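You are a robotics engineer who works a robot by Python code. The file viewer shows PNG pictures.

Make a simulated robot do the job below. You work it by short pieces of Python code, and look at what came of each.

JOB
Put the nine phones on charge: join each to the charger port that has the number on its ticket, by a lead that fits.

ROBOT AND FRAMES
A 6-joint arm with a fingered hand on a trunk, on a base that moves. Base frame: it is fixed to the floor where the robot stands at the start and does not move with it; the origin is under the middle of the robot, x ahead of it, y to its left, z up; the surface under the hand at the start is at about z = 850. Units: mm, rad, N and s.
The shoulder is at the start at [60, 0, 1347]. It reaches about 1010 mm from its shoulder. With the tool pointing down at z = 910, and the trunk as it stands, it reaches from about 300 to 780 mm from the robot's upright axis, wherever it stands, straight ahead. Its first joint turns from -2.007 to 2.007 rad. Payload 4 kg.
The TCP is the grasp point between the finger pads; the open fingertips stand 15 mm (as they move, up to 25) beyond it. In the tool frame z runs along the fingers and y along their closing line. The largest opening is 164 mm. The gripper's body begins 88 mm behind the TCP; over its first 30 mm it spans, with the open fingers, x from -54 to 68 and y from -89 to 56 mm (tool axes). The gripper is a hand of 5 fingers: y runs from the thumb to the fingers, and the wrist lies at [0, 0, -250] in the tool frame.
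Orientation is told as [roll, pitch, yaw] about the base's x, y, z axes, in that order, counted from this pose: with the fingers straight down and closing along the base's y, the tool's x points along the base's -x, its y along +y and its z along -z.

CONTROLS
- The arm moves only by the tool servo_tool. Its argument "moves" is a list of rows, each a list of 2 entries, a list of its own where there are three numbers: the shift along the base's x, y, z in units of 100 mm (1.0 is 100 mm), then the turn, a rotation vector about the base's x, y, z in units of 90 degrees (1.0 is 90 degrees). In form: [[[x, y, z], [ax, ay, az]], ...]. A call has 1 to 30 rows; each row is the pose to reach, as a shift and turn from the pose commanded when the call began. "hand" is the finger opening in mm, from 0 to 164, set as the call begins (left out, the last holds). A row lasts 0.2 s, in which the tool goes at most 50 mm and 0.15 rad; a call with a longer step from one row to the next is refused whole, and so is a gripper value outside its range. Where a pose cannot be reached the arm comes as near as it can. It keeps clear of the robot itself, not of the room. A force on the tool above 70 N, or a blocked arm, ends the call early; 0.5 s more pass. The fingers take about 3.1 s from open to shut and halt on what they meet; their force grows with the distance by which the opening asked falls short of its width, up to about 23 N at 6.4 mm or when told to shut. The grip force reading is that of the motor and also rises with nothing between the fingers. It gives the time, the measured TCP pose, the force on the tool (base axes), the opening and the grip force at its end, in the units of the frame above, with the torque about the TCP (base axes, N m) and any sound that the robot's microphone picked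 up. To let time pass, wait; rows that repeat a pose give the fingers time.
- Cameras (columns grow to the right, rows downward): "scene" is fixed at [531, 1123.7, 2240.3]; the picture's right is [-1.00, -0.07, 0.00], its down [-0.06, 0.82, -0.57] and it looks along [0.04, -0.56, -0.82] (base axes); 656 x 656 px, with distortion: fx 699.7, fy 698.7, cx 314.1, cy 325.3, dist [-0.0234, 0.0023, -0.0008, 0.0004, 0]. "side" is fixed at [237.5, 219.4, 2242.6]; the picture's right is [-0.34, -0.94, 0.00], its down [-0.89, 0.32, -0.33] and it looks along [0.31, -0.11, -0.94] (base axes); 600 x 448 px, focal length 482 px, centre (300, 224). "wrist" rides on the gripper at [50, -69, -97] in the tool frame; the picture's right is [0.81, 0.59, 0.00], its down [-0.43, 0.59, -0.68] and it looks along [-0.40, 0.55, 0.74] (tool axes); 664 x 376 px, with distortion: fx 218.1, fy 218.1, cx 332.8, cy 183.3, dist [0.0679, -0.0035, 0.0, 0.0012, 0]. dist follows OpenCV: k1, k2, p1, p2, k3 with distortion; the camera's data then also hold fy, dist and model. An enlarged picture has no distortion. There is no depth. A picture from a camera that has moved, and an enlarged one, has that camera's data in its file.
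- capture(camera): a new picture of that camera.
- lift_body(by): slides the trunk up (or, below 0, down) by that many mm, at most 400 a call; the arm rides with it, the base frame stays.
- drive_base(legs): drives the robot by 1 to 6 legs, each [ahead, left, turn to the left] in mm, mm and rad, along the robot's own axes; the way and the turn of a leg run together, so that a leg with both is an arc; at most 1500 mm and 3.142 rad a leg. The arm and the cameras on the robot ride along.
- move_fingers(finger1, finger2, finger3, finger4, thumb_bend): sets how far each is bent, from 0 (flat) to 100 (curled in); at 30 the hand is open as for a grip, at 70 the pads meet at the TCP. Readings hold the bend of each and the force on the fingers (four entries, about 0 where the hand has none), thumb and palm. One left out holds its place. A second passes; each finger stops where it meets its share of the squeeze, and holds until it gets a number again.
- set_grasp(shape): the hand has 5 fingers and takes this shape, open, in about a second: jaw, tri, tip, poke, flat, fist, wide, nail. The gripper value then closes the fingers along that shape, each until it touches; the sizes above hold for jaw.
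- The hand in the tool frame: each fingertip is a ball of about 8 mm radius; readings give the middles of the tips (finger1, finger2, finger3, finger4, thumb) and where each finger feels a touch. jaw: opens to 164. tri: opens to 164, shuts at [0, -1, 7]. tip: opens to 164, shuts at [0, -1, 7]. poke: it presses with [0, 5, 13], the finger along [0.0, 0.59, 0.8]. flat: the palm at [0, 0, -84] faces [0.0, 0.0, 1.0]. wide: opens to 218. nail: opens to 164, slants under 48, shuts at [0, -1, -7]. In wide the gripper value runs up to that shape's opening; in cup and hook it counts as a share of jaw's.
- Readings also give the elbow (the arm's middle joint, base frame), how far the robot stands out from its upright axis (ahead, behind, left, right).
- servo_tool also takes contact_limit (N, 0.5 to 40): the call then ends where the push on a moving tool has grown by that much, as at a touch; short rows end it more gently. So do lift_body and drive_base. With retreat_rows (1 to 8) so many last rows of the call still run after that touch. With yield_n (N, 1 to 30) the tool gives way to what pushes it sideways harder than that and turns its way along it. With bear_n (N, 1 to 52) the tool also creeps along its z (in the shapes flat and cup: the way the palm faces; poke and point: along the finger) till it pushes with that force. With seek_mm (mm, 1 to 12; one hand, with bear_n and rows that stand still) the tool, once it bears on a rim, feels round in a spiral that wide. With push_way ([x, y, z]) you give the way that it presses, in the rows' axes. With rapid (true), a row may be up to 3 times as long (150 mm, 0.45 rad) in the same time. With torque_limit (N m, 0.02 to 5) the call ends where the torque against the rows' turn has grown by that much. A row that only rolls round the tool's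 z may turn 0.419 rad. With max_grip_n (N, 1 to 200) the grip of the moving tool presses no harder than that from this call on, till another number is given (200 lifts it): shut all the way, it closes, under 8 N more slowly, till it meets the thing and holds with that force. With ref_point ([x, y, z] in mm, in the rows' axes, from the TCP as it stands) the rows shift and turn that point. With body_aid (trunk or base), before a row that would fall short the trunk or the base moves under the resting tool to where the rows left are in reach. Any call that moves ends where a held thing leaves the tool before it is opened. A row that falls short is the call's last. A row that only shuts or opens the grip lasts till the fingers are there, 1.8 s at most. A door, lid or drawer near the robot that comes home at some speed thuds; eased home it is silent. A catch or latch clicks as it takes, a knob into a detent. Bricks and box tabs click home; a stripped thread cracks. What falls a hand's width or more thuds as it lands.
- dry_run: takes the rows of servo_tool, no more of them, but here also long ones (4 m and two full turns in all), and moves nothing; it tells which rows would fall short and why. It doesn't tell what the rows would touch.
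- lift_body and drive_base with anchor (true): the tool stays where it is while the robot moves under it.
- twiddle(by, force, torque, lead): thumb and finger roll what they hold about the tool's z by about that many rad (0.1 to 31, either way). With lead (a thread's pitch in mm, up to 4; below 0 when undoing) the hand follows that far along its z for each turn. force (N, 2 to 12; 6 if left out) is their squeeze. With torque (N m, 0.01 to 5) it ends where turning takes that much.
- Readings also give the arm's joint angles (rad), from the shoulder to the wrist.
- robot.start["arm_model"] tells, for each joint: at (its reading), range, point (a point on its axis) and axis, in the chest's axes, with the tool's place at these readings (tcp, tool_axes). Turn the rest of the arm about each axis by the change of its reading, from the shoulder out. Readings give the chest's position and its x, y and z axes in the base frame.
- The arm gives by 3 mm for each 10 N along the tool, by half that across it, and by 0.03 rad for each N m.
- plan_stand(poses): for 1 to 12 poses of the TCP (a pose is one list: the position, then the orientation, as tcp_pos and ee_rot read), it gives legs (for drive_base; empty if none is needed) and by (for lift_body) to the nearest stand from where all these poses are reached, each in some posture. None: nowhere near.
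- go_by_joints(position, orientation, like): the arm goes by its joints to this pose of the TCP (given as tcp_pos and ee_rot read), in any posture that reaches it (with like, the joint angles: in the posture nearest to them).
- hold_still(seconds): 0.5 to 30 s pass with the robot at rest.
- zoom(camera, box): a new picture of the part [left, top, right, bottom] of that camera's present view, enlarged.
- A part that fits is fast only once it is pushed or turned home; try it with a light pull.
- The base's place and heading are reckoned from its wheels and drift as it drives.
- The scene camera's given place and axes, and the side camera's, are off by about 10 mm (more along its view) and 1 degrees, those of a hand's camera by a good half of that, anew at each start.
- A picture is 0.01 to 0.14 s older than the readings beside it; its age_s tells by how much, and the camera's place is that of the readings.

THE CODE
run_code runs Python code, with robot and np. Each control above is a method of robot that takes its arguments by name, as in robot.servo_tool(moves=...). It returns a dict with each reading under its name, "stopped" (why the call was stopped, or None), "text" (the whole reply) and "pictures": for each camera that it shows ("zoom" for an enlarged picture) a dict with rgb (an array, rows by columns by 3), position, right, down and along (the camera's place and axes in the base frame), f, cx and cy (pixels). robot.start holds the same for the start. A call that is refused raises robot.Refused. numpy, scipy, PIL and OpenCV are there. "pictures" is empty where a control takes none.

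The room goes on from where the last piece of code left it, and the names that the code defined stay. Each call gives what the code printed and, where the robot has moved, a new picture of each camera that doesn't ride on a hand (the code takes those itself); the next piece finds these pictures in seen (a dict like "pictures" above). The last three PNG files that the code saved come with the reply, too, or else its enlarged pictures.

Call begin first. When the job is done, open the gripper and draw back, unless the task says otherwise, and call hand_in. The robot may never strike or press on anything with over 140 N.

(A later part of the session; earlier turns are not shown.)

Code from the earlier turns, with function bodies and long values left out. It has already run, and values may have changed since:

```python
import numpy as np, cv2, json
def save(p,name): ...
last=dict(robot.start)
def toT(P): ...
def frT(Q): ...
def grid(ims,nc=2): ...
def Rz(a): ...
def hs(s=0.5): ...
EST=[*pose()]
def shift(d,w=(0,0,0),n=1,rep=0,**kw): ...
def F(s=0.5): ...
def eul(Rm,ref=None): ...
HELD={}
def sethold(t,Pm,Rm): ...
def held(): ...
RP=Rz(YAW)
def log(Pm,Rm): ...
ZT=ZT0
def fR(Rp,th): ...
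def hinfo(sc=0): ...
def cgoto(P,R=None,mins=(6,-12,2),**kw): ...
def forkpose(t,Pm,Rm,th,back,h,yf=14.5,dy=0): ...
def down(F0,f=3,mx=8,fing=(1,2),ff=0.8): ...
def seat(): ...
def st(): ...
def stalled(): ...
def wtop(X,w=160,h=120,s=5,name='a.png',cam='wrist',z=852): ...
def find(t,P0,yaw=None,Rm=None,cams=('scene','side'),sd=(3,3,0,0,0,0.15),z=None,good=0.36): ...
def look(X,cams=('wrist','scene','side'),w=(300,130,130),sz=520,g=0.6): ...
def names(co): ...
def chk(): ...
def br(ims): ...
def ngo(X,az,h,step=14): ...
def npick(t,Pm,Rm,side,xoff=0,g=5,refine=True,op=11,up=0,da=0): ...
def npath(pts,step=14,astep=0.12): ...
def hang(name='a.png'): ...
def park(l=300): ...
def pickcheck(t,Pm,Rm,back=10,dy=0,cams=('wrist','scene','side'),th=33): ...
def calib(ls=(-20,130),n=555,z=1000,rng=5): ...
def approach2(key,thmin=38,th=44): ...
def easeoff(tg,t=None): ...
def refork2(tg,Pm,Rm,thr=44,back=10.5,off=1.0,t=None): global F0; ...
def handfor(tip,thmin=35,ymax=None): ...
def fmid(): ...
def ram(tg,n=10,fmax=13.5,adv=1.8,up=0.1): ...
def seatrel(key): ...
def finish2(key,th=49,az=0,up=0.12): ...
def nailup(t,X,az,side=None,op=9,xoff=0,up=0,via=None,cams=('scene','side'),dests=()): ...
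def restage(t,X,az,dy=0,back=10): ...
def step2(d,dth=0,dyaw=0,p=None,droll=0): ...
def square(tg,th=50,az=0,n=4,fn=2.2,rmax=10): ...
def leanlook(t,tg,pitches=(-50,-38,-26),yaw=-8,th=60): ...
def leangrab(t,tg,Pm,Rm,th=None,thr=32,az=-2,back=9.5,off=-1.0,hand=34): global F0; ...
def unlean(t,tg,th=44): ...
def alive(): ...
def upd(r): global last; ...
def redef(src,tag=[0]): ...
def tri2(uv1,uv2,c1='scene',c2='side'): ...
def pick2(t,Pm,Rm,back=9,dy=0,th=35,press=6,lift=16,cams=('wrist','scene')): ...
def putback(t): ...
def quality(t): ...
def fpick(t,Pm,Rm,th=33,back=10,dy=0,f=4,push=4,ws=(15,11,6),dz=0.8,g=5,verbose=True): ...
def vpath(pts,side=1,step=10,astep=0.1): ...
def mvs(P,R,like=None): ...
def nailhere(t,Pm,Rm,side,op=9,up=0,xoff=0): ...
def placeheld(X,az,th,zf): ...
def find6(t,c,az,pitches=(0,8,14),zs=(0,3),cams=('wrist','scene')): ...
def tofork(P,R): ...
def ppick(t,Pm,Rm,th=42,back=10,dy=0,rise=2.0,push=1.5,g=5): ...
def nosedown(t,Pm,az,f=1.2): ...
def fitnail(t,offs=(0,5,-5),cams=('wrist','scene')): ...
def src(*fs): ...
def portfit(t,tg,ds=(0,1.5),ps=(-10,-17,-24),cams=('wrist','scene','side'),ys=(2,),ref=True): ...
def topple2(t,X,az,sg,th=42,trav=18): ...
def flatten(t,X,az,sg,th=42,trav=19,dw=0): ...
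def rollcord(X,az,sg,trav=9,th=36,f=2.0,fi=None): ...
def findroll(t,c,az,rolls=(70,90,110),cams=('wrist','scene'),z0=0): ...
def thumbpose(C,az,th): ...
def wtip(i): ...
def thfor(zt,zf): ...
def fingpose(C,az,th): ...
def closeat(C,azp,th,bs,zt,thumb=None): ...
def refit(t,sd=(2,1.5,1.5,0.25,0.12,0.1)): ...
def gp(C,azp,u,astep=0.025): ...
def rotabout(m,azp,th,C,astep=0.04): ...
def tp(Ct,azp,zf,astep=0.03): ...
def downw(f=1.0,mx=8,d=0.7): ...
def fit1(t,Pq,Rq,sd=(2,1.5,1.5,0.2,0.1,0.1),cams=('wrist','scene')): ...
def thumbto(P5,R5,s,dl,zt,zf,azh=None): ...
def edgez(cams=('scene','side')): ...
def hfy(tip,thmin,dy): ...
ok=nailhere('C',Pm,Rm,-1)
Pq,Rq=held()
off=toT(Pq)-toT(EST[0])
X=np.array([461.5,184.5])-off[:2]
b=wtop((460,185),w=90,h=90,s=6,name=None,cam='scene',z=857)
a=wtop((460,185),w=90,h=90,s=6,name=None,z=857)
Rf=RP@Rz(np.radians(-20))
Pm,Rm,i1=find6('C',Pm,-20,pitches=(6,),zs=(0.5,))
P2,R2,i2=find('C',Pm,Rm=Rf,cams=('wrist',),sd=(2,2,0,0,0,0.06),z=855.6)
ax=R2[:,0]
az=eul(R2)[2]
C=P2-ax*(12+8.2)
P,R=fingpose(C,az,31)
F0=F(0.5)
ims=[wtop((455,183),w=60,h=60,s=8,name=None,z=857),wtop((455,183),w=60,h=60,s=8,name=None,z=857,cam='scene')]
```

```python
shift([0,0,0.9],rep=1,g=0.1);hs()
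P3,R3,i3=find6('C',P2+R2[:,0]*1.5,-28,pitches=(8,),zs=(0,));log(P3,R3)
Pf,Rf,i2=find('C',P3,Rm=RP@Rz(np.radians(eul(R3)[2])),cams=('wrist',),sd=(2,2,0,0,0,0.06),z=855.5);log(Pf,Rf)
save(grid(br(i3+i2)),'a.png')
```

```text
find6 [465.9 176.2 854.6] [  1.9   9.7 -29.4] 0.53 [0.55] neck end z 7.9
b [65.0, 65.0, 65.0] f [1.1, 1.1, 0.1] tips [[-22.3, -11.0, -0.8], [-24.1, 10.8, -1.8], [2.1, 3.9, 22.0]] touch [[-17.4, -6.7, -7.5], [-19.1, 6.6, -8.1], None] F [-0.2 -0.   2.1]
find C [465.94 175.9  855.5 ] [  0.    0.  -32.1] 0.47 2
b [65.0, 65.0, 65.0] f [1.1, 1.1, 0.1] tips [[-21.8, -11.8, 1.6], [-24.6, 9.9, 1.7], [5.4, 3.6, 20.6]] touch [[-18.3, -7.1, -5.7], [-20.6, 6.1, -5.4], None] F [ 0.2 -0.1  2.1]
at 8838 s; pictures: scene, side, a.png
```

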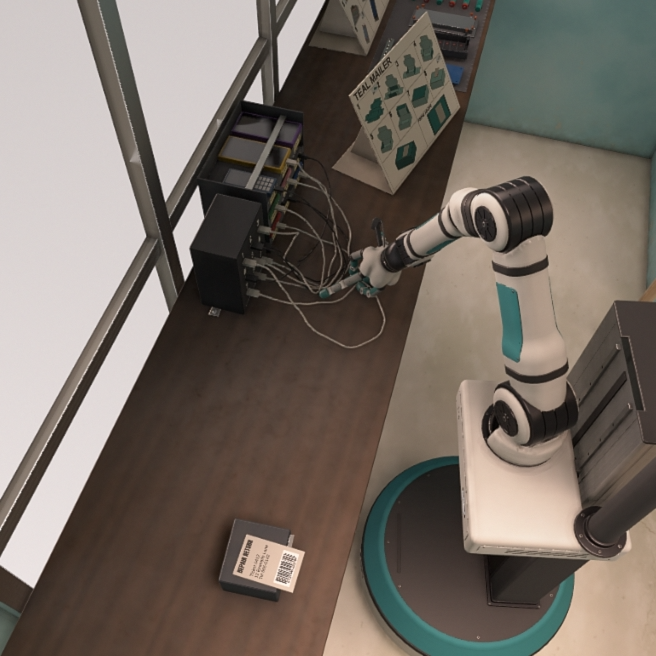

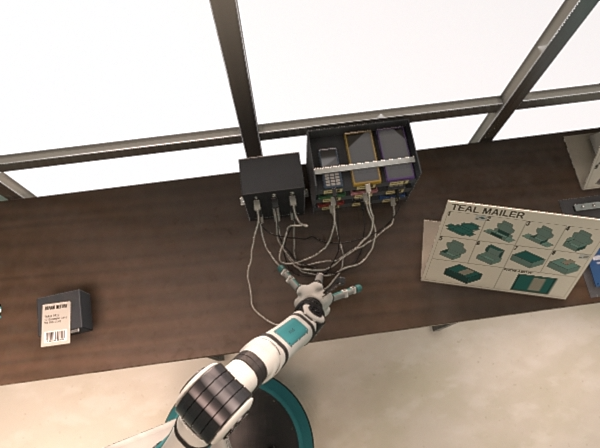

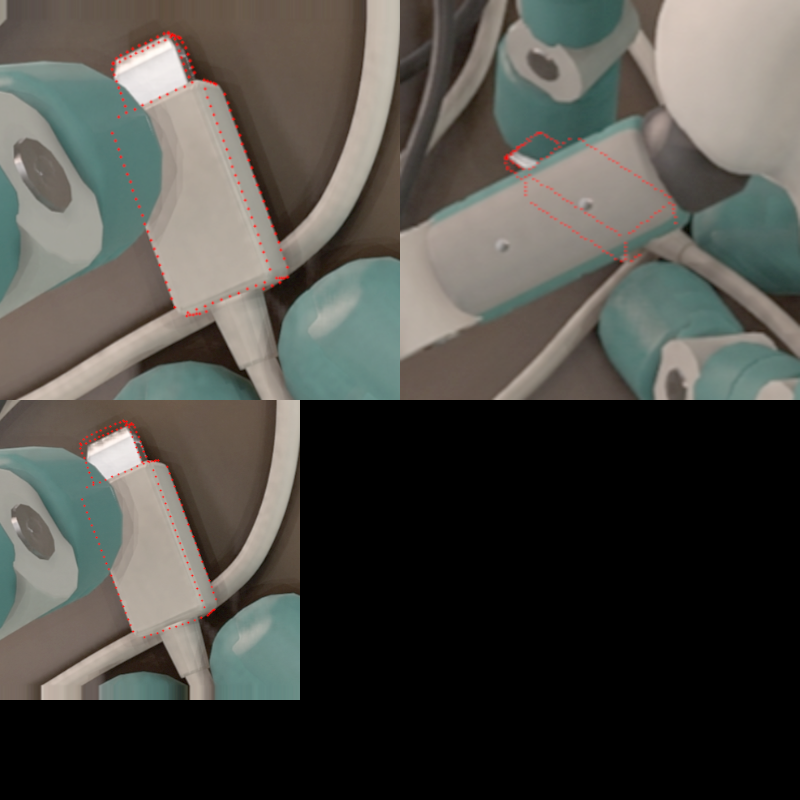

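```python
shift([0,0,1.6],rep=2,hand=26,g=0.1);hs(0.8);st()
az=-28;ax=RP@Rz(np.radians(-29.4))@[1,0,0]
C=P3-ax*(12+9.3);C[2]=860.0
P,R=fingpose(C,az,31);cgoto(P,R,step=1.5,astep=0.02,g=0.1);hs();log(P3,R3)
P4,R4,i3=find6('C',P3,-29,pitches=(8,),zs=(0,));log(P4,R4)
save(grid(br(i3)),'a.png');print(np.round(last['joint angles'],2))
ims=[wtop((455,183),w=60,h=60,s=8,name=None,z=857),wtop((455,183),w=60,h=60,s=8,name=None,z=857,cam='scene')]
save(grid(ims),'b.png')
```

```text
[0.0, 63.0, 64.0, 0.0, 64.0] [[11.8, 18.3, 6.7], [-12.1, 16.7, 7.4]] [-0.1, -21.4, 7.2] [0.3, 0.0] 0.2 25.3
b [64.0, 64.0, 64.0] f [0.0, 0.1, 0.1] tips [[-21.8, -11.4, 2.8], [-21.4, 12.3, 1.7], [7.7, 1.9, 27.0]] touch [None, None, None] F [-0.1 -0.3  0.4]
find6 [466.2 175.7 854.8] [  1.   10.3 -28.7] 0.58 [0.61] neck end z 8.4
b [64.0, 64.0, 64.0] f [0.0, 0.1, 0.1] tips [[-22.3, -11.0, 2.0], [-21.7, 12.7, 1.3], [7.0, 1.5, 26.8]] touch [None, None, None] F [-0.1 -0.3  0.4]
[ 1.07  0.49  0.    2.14 -1.59 -0.18 -1.85]
at 8842 s; pictures: scene, side, a.png, b.png
```

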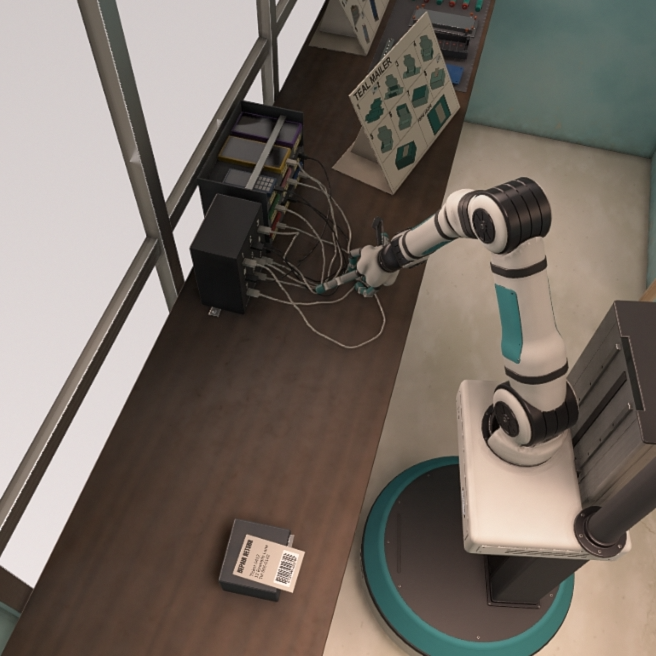

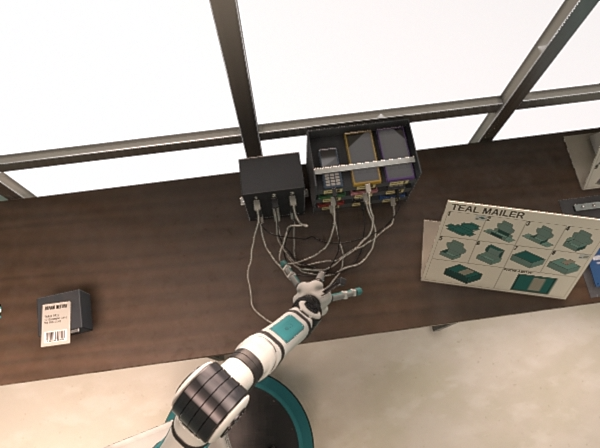

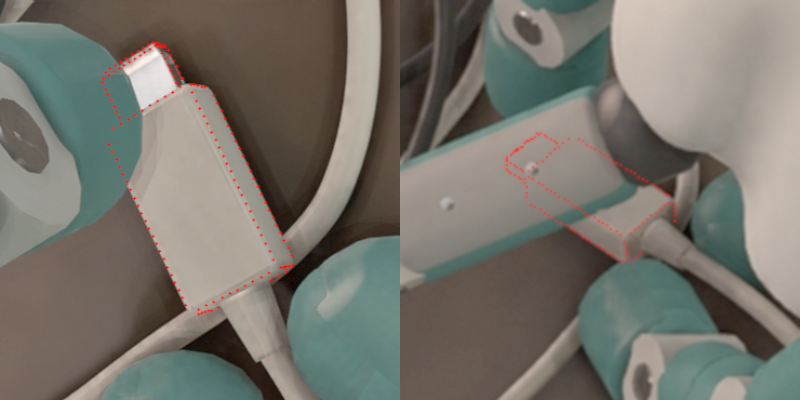

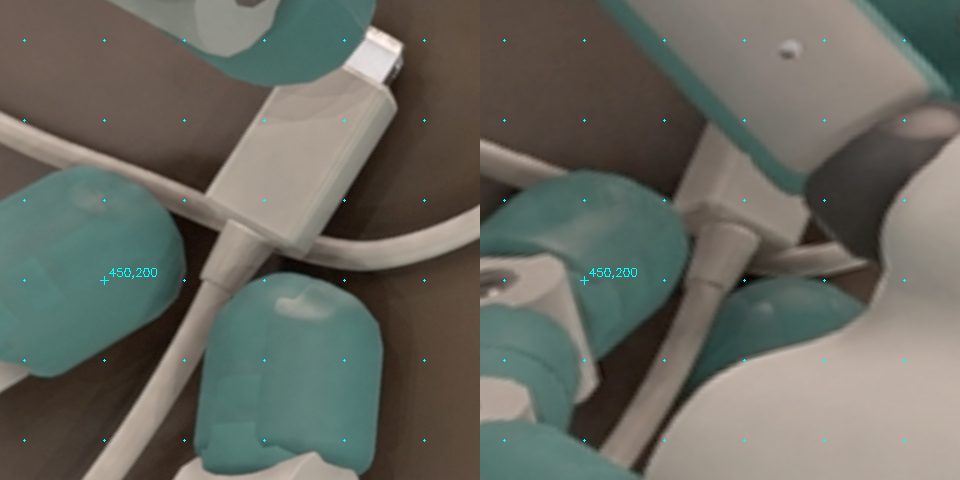

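```python
F0=F(0.5)
shift(np.array([0,0,-2.0])-R4[:,1]*0.6+ax*0.3,n=2,rep=1,hand=20,g=0.1,max_grip_n=5);hs(0.6);log(P4,R4)
down(F0,f=1.2,mx=3,ff=0.4);log(P4,R4)
shift([0,0,-1.2],n=2,rep=1,hand=15,g=0.1,max_grip_n=5);hs(0.6);log(P4,R4);st()
P5,R5,i3=find6('C',P4+ax*2,-28,pitches=(8,),zs=(0,));log(P5,R5)
save(grid(br(i3)),'a.png')
ims=[wtop((457,181),w=60,h=60,s=8,name=None,z=857),wtop((457,181),w=60,h=60,s=8,name=None,z=857,cam='scene')]
save(grid(ims),'b.png')
```

```text
b [66.0, 65.0, 65.0] f [0.0, 0.0, 0.0] tips [[-20.1, -10.3, 2.3], [-20.1, 11.3, 1.7], [5.2, 1.0, 22.2]] touch [None, None, None] F [ 0.  -0.3 -0.6]
b [66.0, 65.0, 65.0] f [0.0, 0.1, 0.0] tips [[-20.0, -10.4, 1.5], [-18.6, 10.2, 0.8], [5.3, 0.9, 21.5]] touch [None, None, None] F [-0.8 -0.2  0.7]
b [66.0, 67.0, 66.0] f [0.6, 0.8, 0.0] tips [[-16.9, -10.0, 2.0], [-16.8, 8.7, 1.8], [3.0, 0.5, 19.6]] touch [[-15.7, -3.1, -0.8], [-16.2, 2.3, -0.3], None] F [ 0.2 -0.8  2.7]
    [0.0, 66.0, 67.0, 0.0, 66.0] [[10.1, 11.5, 6.4], [-8.6, 11.2, 6.6]] [0.1, -15.2, 6.3] [0.6, 0.8] 0.1 14.7
find6 [469.4 175.4 854.2] [ 11.3   8.  -26. ] 0.63 [0.64] neck end z 7.0
b [66.0, 67.0, 66.0] f [0.6, 0.8, 0.0] tips [[-20.3, -9.6, 4.6], [-19.3, 8.8, 1.2], [0.7, 2.6, 19.5]] touch [[-19.0, -3.4, 0.6], [-19.1, 2.1, 0.2], None] F [ 0.3 -0.3  2.8]
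at 8848 s; pictures: scene, side, a.png, b.png
```

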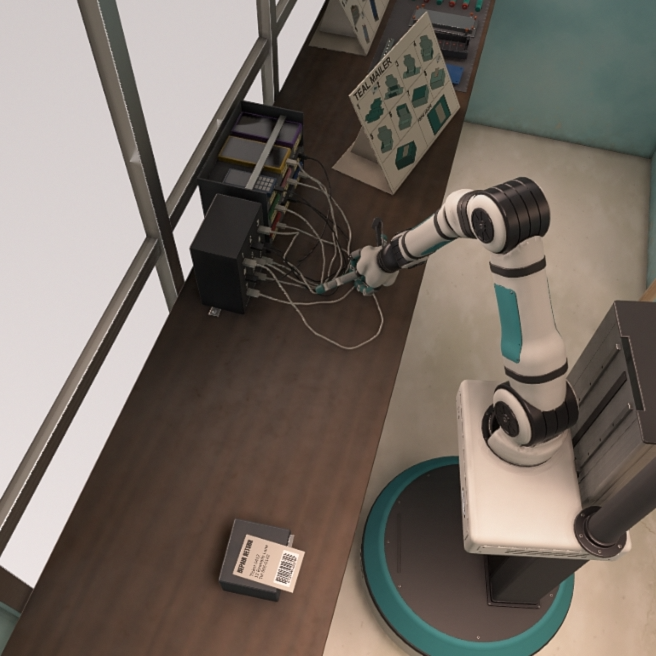

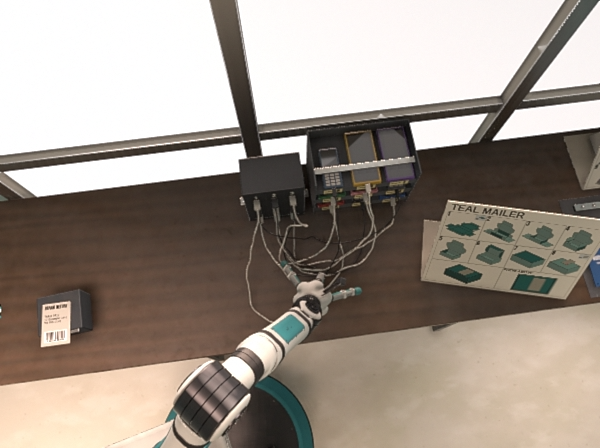

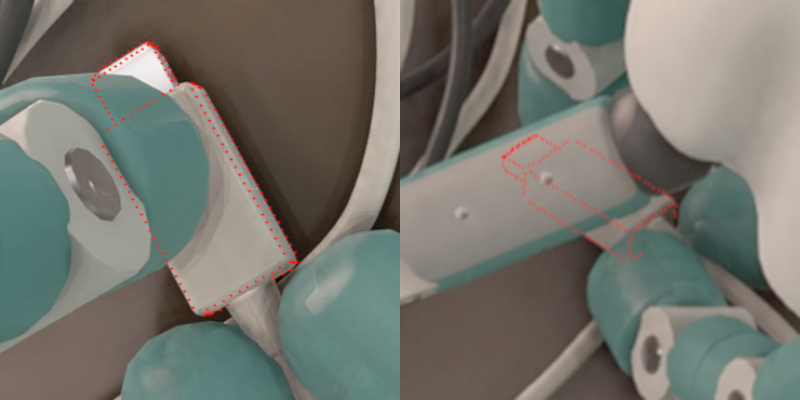

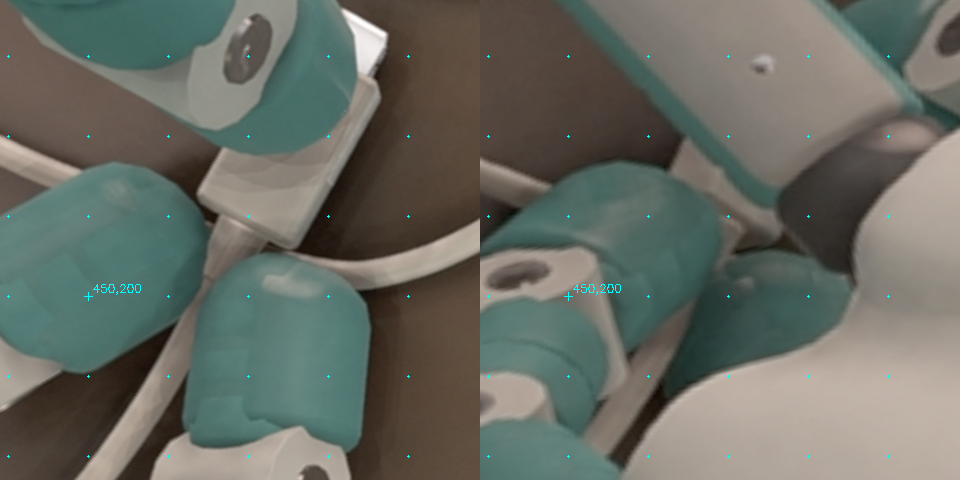

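```python
for w in (11,6):
    shift([0,0,-0.5],rep=1,hand=w,g=0.1,max_grip_n=5);hs();log(P5,R5);st()
sethold('C',P5+ax*1.5+[0,0,0.8],R5)
shift([0,0,14],n=3,rep=1);hs();st()
slidez((455,180),0,40,915,step=5);st()
P2,R2,i1=refit('C');P2,R2,i2=refit('C',sd=(0.8,0.8,0.8,0.1,0.06,0.05));hinfo();seat()
save(grid(br(i2)),'a.png');save(grid(look(EST[0]+EST[1]@[0,0,15],w=(260,200),cams=('wrist','scene'),g=0.7)),'b.png')
```

```text
b [68.0, 69.0, 67.0] f [1.3, 1.5, 0.0] tips [[-18.9, -7.5, 6.6], [-17.3, 10.3, 4.2], [-6.3, 2.2, 17.8]] touch [[-17.8, -1.6, 1.8], [-17.8, 3.5, 2.8], None] F [ 0.4 -0.5  0.4]
    [20.0, 68.0, 69.0, 23.0, 67.0] [[8.4, 8.9, 5.1], [-9.6, 7.6, 5.0]] [0.5, -8.7, 2.9] [1.3, 1.5] 5.5 13.2
b [69.0, 70.0, 68.0] f [1.5, 1.8, 0.0] tips [[-18.0, -7.3, 7.3], [-16.5, 10.1, 3.7], [-6.3, 2.2, 17.1]] touch [[-16.4, -1.2, 3.8], [-16.5, 2.7, 2.7], None] F [-0.1  0.1  0.2]
    [23.0, 69.0, 70.0, 23.0, 68.0] [[8.4, 7.4, 4.6], [-9.4, 7.0, 5.4]] [0.5, -8.7, 2.9] [1.5, 1.8] 4.8 11.6
    [23.0, 69.0, 70.0, 23.0, 68.0] [[8.4, 7.4, 4.6], [-9.4, 7.0, 5.4]] [0.5, -8.7, 2.9] [1.7, 1.7] 4.9 11.6
slide [455.  179.7 915.5] [0.1, 1.6, 1.7, 0.1, 0.1]
    [23.0, 69.0, 70.0, 23.0, 68.0] [[8.4, 7.4, 4.6], [-9.4, 7.0, 5.4]] [0.5, -8.7, 2.9] [1.6, 1.7] 5.3 11.6
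[472.  179.6 915.9] [17.  -4.2 -2.5] 0.53 fingers rel rear [-7.3 -0.3  5.3]
[472.  179.6 915.9] [17.1 -4.3 -2.5] 0.54 fingers rel rear [-7.2 -0.3  5.4]
held [ 0.  -5.3 20.6] rear [-0.5  4.5 13.6] theta 35.6 rel rpy [17.   0.  -2.4] world [17.1 -4.3 -2.5] 0
   fingers behind face 7.2, above axis 5.3, side -1.3 [1.6, 1.7]
at 8861 s; pictures: scene, side, a.png, b.png
```

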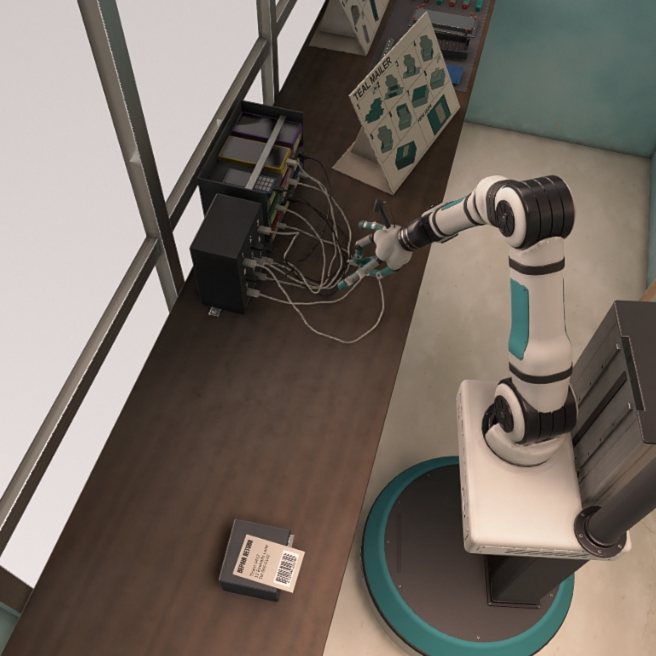

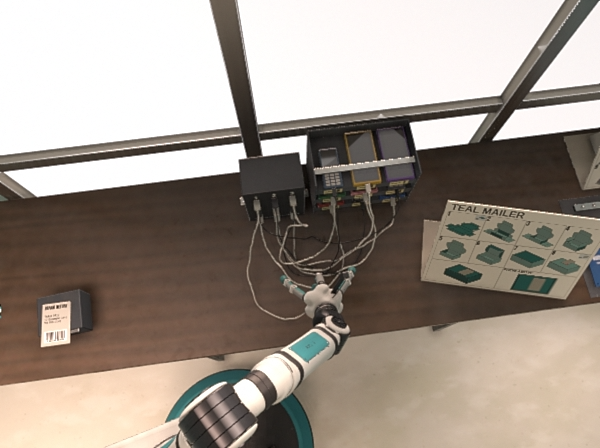

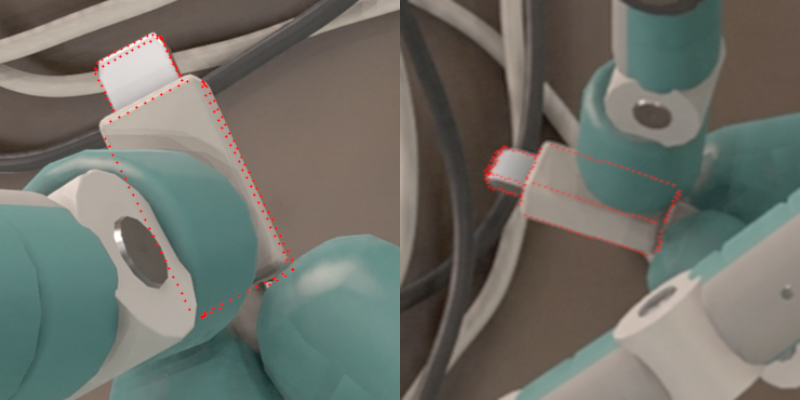

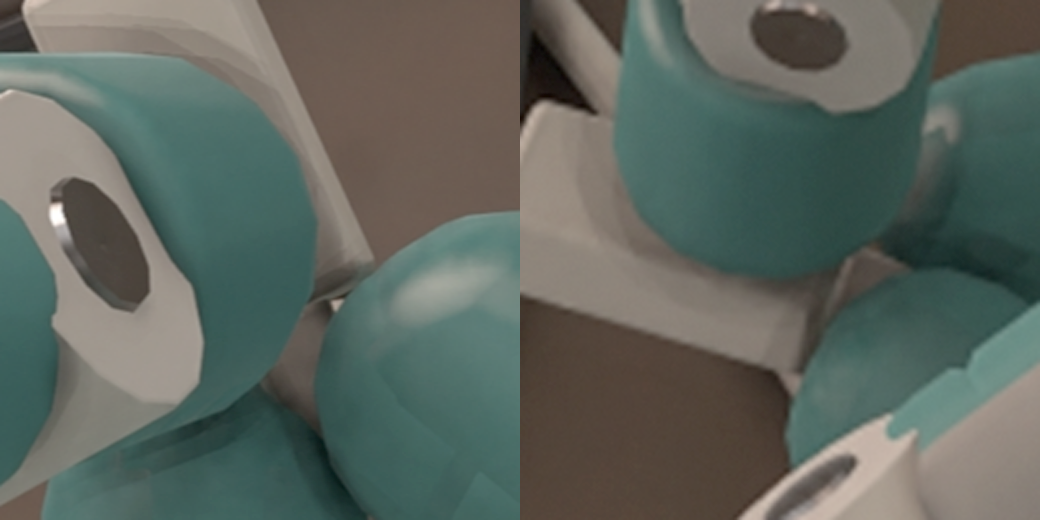

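```python
R=fR(RP@Rz(np.radians(-14)),28);Pt=frT([460,184.5,868]);cgoto(Pt-R@HELD['P'],R,step=4,astep=0.04,g=0.1);hs();st()
P2,R2,i1=refit('C',sd=(0.8,0.8,0.8,0.1,0.06,0.05))
Pt=frT([460,184.5,858.0]);cgoto(Pt-R@HELD['P'],R,step=2,g=0.1);hs();st();C=EST[0]+EST[1]@fmid();print(toT(C))
shift(EST[1]@[0,-5,0],n=2,rep=2,hand=24,g=0.1);hs(0.8);st();HELD.clear()
Pm,Rm,i2=find6('C',frT([460,184,857]),-20,pitches=(0,8),zs=(0,));log(Pm,Rm);save(grid(br(i1+i2)),'a.png')
ims=[wtop((455,187),w=70,h=70,s=7.5,name=None,z=857),wtop((455,187),w=70,h=70,s=7.5,name=None,z=857,cam='scene')]
save(grid(ims),'b.png')
```

```text
[23.0, 69.0, 70.0, 23.0, 68.0] [[8.4, 7.4, 4.6], [-9.4, 7.0, 5.4]] [0.5, -8.7, 2.9] [1.5, 1.7] 5.2 11.6
[459.2 185.2 867. ] [ 18.7  10.1 -15.4] 0.43 fingers rel rear [-6.8 -0.4  5.7]
    [23.0, 69.0, 70.0, 23.0, 68.0] [[8.4, 7.4, 4.6], [-9.4, 7.0, 5.4]] [0.5, -8.7, 2.9] [1.5, 1.7] 5.2 11.6
[442.92 188.98 866.88]
    [0.0, 64.0, 64.0, 0.0, 64.0] [[12.0, 17.1, 6.9], [-12.1, 16.1, 7.3]] [-0.1, -20.2, 5.9] [0.0, 0.0] 0.0 24.6
find6 [461.4 184.7 856.8] [  4.    5.1 -17.9] 0.55 [0.56, 0.53] neck end z 8.6
b [64.0, 64.0, 64.0] f [0.0, 0.0, 0.0] tips [[-21.9, -14.0, 5.1], [-22.4, 10.1, 3.5], [7.9, 1.6, 25.3]] touch [None, None, None] F [0.2 0.1 0.2]
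at 8868 s; pictures: scene, side, a.png, b.png
```

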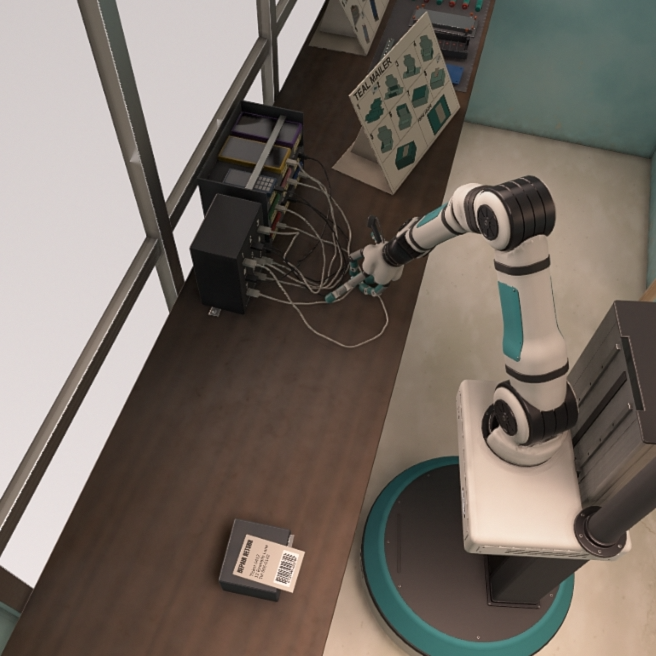

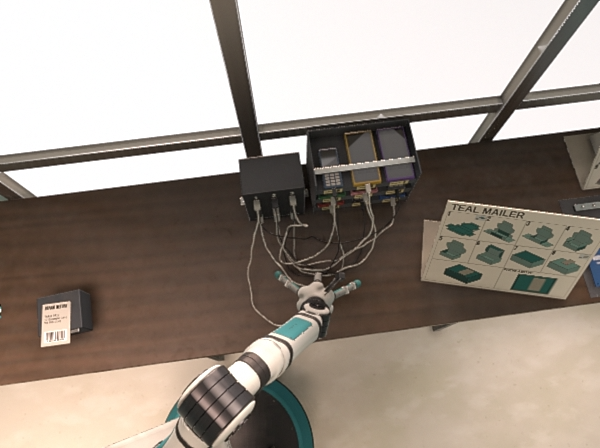

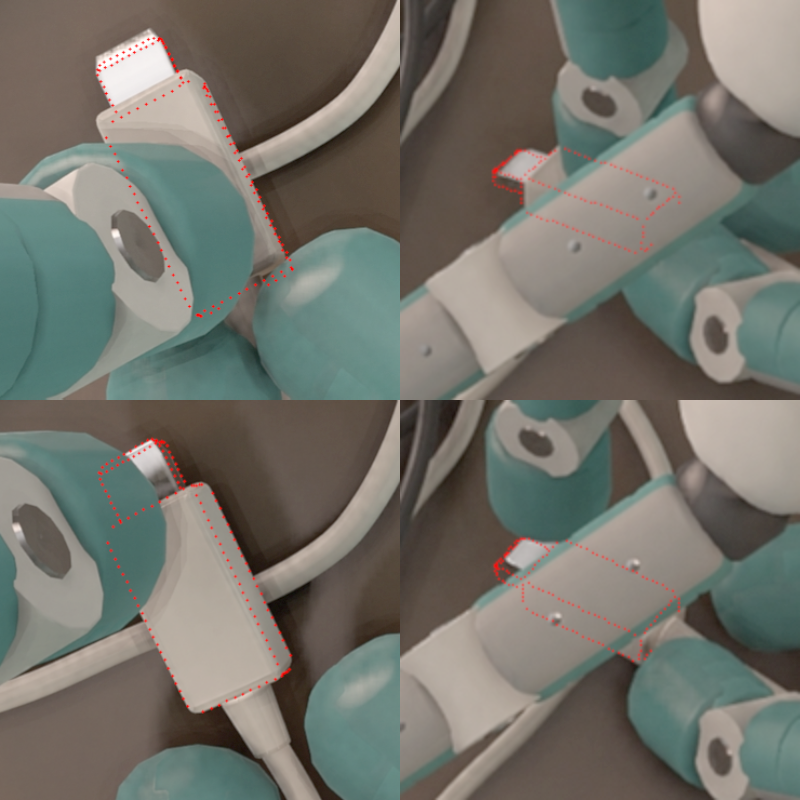

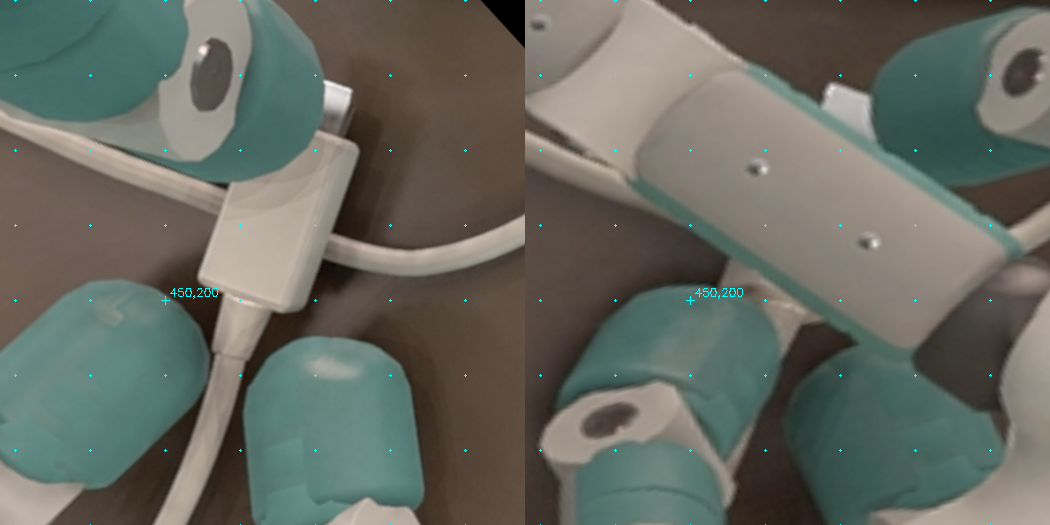

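```python
az=-18.5;ax=RP@Rz(np.radians(-18))@[1,0,0]
C=Pm-ax*(12+8.5);C[2]=861.0
P,R=fingpose(C,az,38);cgoto(P,R,step=1.5,astep=0.03,g=0.1);hs()
upd(robot.move_fingers(finger2=65.0,finger3=65.0,thumb_bend=70.3));hs(3);st()
P,R=fingpose(C,az,36);cgoto(P,R,step=1.5,astep=0.03,g=0.1);hs()
P2,R2,i2=find6('C',Pm,-18,pitches=(4,),zs=(0,));log(P2,R2)
az=eul(R2)[2]-1;ax=RP@Rz(np.radians(eul(R2)[2]))@[1,0,0];C=P2-ax*(12+7.8)
for th in (32,29,26,24,22):
    C[2]=859.6 if th>30 else 859.1
    P,R=fingpose(C,az,th);cgoto(P,R,step=1.5,astep=0.02,g=0.1);hs(0.5);print(th,last['finger forces'][:5],[toT(wtip(i)).round(1) for i in (1,2,4)])
    if last['finger forces'][4]>0.25: break
P3,R3,i3=find6('C',P2,az,pitches=(4,12),zs=(0,));log(P3,R3);save(grid(br(i2+i3)),'a.png')
ims=[wtop((455,187),w=60,h=60,s=8,name=None,z=858),wtop((455,187),w=60,h=60,s=8,name=None,z=858,cam='scene')]
save(grid(ims),'b.png')
```

```text
[0.0, 65.0, 65.0, 0.0, 70.0] [[11.4, 14.2, 6.4], [-10.1, 15.1, 6.1]] [-1.0, -8.8, 7.0] [0.0, 0.0] 0.1 102.5
find6 [460.4 184.5 857.9] [  2.7   2.8 -18.9] 0.5 [0.52] neck end z 8.9
b [65.0, 65.0, 70.0] f [0.0, 0.0, 0.0] tips [[-19.1, -11.3, 2.7], [-20.2, 10.2, 1.4], [-0.9, 2.0, 16.0]] touch [None, None, None] F [-0.1  0.1 -0.1]
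32 [0.0, 0.8, 1.1, 0.1, 0.1] [array([439. , 181. , 860.5]), array([444.6, 200.5, 860.1]), array([461.1, 184.9, 871.4])]
STOP stopped in row 2: the held thing left the tool; the commanded pose is now the measured one
29 [0.0, 1.2, 1.2, 0.1, 0.0] [array([439.3, 180.8, 860.9]), array([446. , 198.6, 860.2]), array([461.4, 184.7, 871.8])]
26 [0.0, 1.7, 0.1, 0.0, 2.0] [array([438.1, 181.4, 859.5]), array([445.4, 200.9, 859. ]), array([457.3, 186.2, 869.1])]
find6 [461.5 182.3 855.5] [  0.5   8.7 -25.7] 0.59 [0.62, 0.57] neck end z 8.5
b [66.0, 66.0, 71.0] f [1.7, 0.1, 2.0] tips [[-21.0, -10.9, 1.0], [-22.8, 9.8, 0.0], [-7.4, 1.8, 12.7]] touch [[-17.2, -5.8, -7.2], None, [-2.9, -0.3, 5.1]] F [ 0.2 -0.2  4.1]
at 8882 s; pictures: scene, side, a.png, b.png
```

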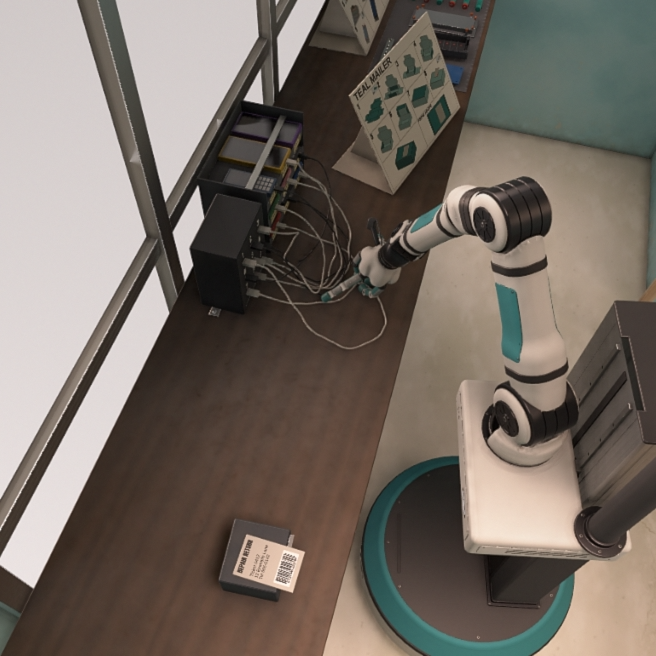

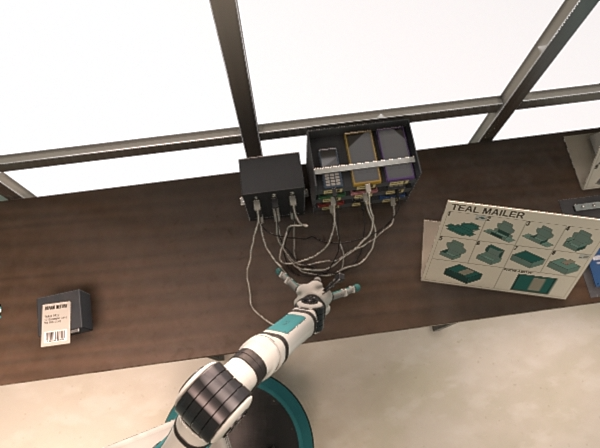

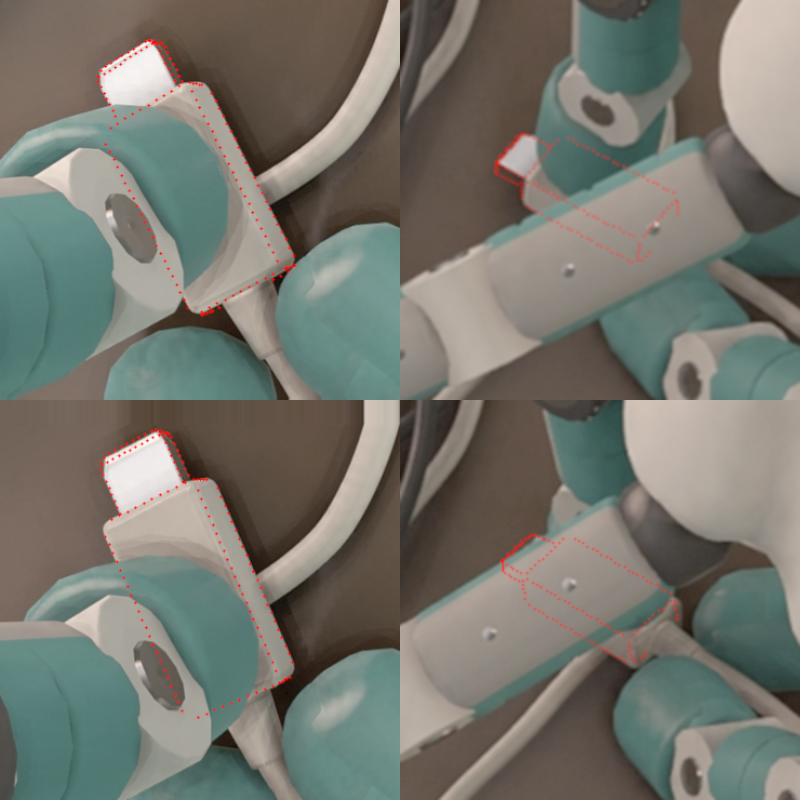

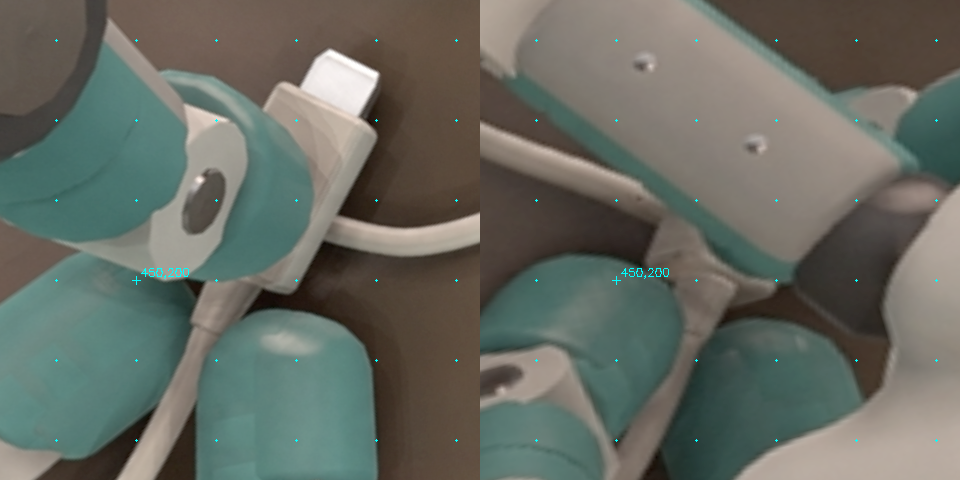

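```python
shift([0,0,1.5],rep=2,hand=23,max_grip_n=5,g=0.1);hs(1.2);st()
P2,R2,i2=find6('C',P3+[0,0,1],-25,pitches=(4,),zs=(0,));log(P2,R2)
az=eul(R2)[2]+1;ax=RP@Rz(np.radians(eul(R2)[2]))@[1,0,0];C=P2-ax*(12+8.4);C[2]=860.0
P,R=fingpose(C,az,27);cgoto(P,R,step=1.2,astep=0.02,g=0.1);hs(0.5);log(P2,R2)
P3,R3,i3=find6('C',P2,az,pitches=(4,),zs=(0,));log(P3,R3);save(grid(br(i2+i3)),'a.png');st()
ims=[wtop((455,187),w=60,h=60,s=8,name=None,z=858),wtop((455,187),w=60,h=60,s=8,name=None,z=858,cam='scene')]
save(grid(ims),'b.png');print(np.round(last['joint angles'],2))
```

```text
[0.0, 65.0, 65.0, 0.0, 64.0] [[11.7, 15.2, 6.0], [-11.1, 15.6, 7.2]] [0.1, -19.9, 7.2] [1.7, 3.0] 0.1 23.0
find6 [462.8 180.5 855.9] [  3.2   5.  -26.8] 0.58 [0.6] neck end z 7.6
b [65.0, 65.0, 64.0] f [1.7, 3.0, 0.0] tips [[-24.0, -11.8, 2.8], [-26.5, 10.7, 0.1], [5.1, 4.5, 18.8]] touch [[-20.1, -7.4, -7.6], [-22.5, 5.9, -7.9], None] F [0.1 0.2 4.2]
b [64.0, 64.0, 64.0] f [2.6, 1.9, 0.0] tips [[-21.5, -11.9, 3.5], [-20.9, 12.4, 1.3], [9.5, 1.5, 20.4]] touch [[-17.5, -6.6, -7.0], [-17.1, 7.2, -7.3], None] F [-1.8  0.1  4.6]
find6 [464.3 180.3 856.5] [  4.3   3.9 -27. ] 0.53 [0.54] neck end z 7.8
b [64.0, 64.0, 64.0] f [2.6, 1.9, 0.0] tips [[-22.8, -12.4, 3.5], [-22.3, 11.8, 0.8], [8.4, 1.3, 19.6]] touch [[-19.0, -7.4, -7.2], [-18.6, 6.5, -7.7], None] F [-1.7  0.2  4.7]
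    [0.0, 64.0, 64.0, 0.0, 64.0] [[12.1, 15.9, 5.7], [-12.3, 15.5, 6.9]] [0.1, -19.9, 7.2] [2.6, 1.9] 0.0 23.4
[ 1.06  0.49  0.    2.11 -2.07 -0.2  -1.41]
at 8887 s; pictures: scene, side, a.png, b.png
```

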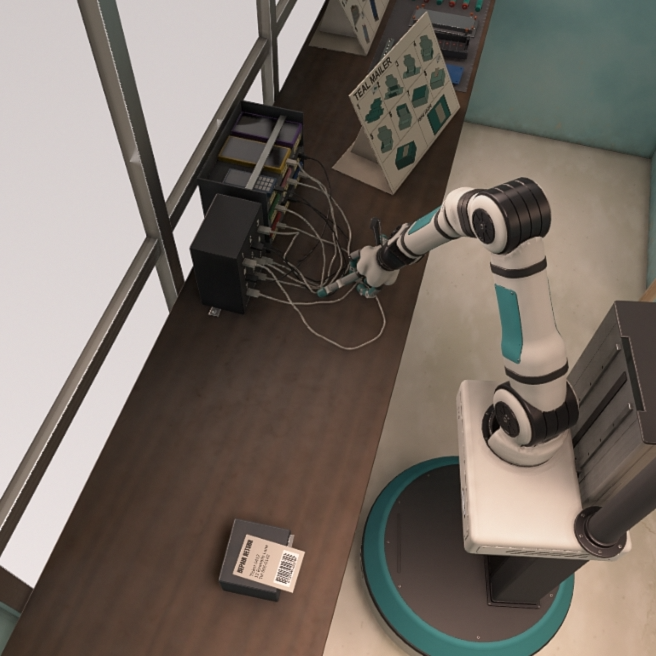

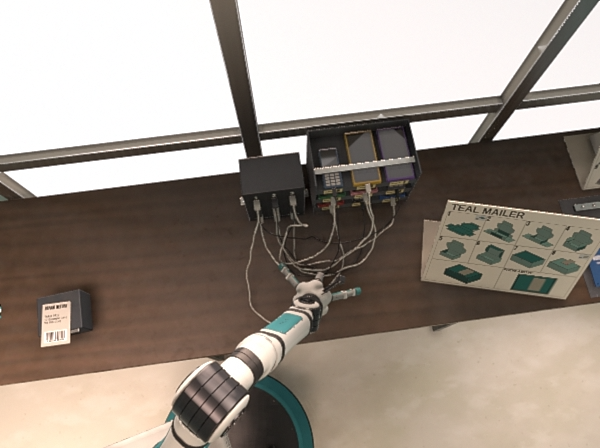

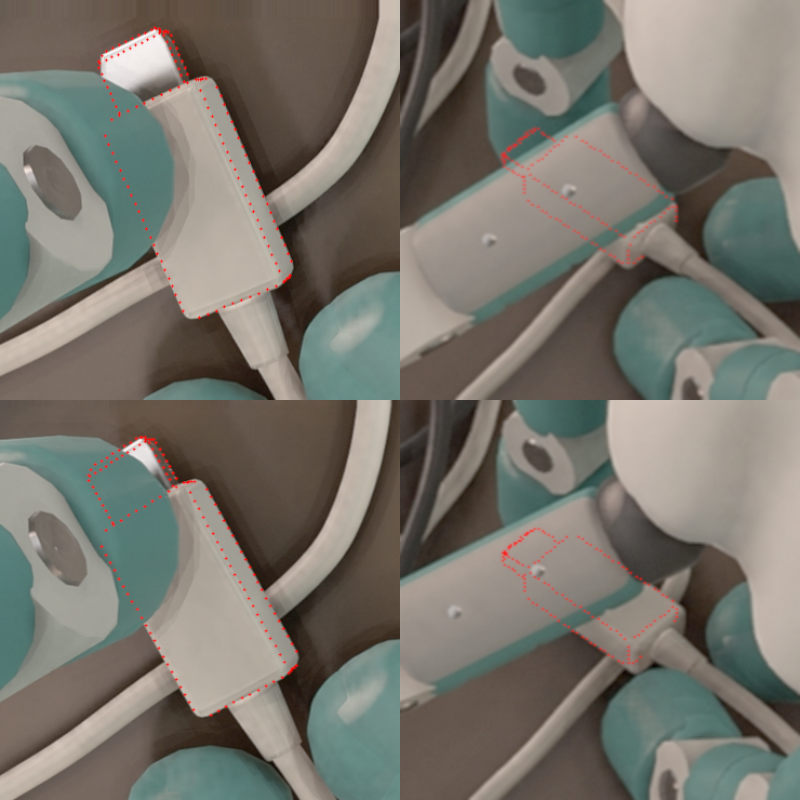

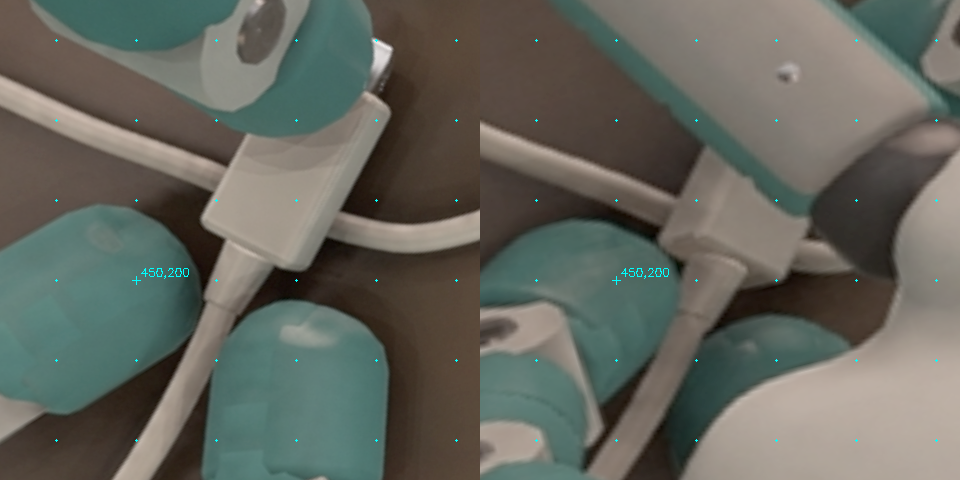

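```python
shift(ax*1.0+[0,0,0.2],n=1,rep=1,hand=19,g=0.1,max_grip_n=5);hs(0.6);log(P3,R3)
shift([0,0,-1.8],n=2,rep=1,hand=15,g=0.1,max_grip_n=5);hs(0.6);log(P3,R3);st()
for w in (11,6):
    shift([0,0,-1.2 if not stalled() else -0.4],n=2,rep=1,hand=w,g=0.1,max_grip_n=5);hs();log(P3,R3);st()
P5,R5,i3=find6('C',P3+ax*3,-27,pitches=(8,),zs=(0,));log(P5,R5)
save(grid(br(i3)),'a.png')
ims=[wtop((457,181),w=60,h=60,s=8,name=None,z=857),wtop((457,181),w=60,h=60,s=8,name=None,z=857,cam='scene')]
save(grid(ims),'b.png')
```

```text
b [66.0, 66.0, 65.0] f [0.9, 0.9, 0.1] tips [[-19.4, -9.7, 3.8], [-19.4, 9.5, 2.3], [7.4, 1.5, 19.9]] touch [[-16.6, -5.8, -6.0], [-16.5, 4.4, -6.2], None] F [0.7 0.1 1.8]
b [68.0, 68.0, 66.0] f [0.9, 1.0, 0.1] tips [[-18.1, -9.3, 3.8], [-18.3, 8.4, 3.3], [1.9, 0.9, 16.0]] touch [[-16.7, -2.7, 3.2], [-16.3, 1.2, 3.6], None] F [ 0.4  0.2 -0.2]
    [15.0, 68.0, 68.0, 23.0, 66.0] [[9.0, 11.7, 5.5], [-8.7, 11.2, 4.9]] [0.1, -12.3, 4.8] [0.9, 1.0] 4.7 18.0
b [68.0, 68.0, 67.0] f [1.0, 0.9, 0.0] tips [[-16.8, -9.0, 4.0], [-16.9, 8.0, 3.4], [0.5, 1.1, 16.3]] touch [[-17.1, -1.1, 3.8], [-15.2, 2.0, 4.0], None] F [ 0.3 -0.2 -0.3]
    [18.0, 68.0, 68.0, 24.0, 67.0] [[8.7, 10.3, 5.6], [-8.3, 9.8, 5.1]] [-0.2, -11.4, 3.4] [1.0, 0.9] 5.1 16.7
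b [69.0, 69.0, 67.0] f [1.0, 1.1, 0.1] tips [[-15.7, -9.2, 4.6], [-15.5, 7.9, 3.9], [0.6, 1.1, 15.8]] touch [[-16.2, -2.2, 2.9], [-15.2, 2.4, 3.4], None] F [-0.4 -0.1  0.1]
    [15.0, 69.0, 69.0, 24.0, 67.0] [[8.9, 8.8, 5.2], [-8.2, 8.1, 5.0]] [-0.2, -11.4, 3.4] [1.0, 1.1] 5.0 16.1
find6 [468.3 177.2 856.2] [ -1.5  10.4 -31. ] 0.62 [0.64] neck end z 9.8
b [69.0, 69.0, 67.0] f [1.0, 1.1, 0.1] tips [[-20.3, -10.0, 1.3], [-21.3, 7.1, 2.1], [-6.2, 0.2, 15.2]] touch [[-21.1, -2.9, 0.2], [-20.6, 1.7, 1.2], None] F [-0.4 -0.1  0. ]
at 8907 s; pictures: scene, side, a.png, b.png
```

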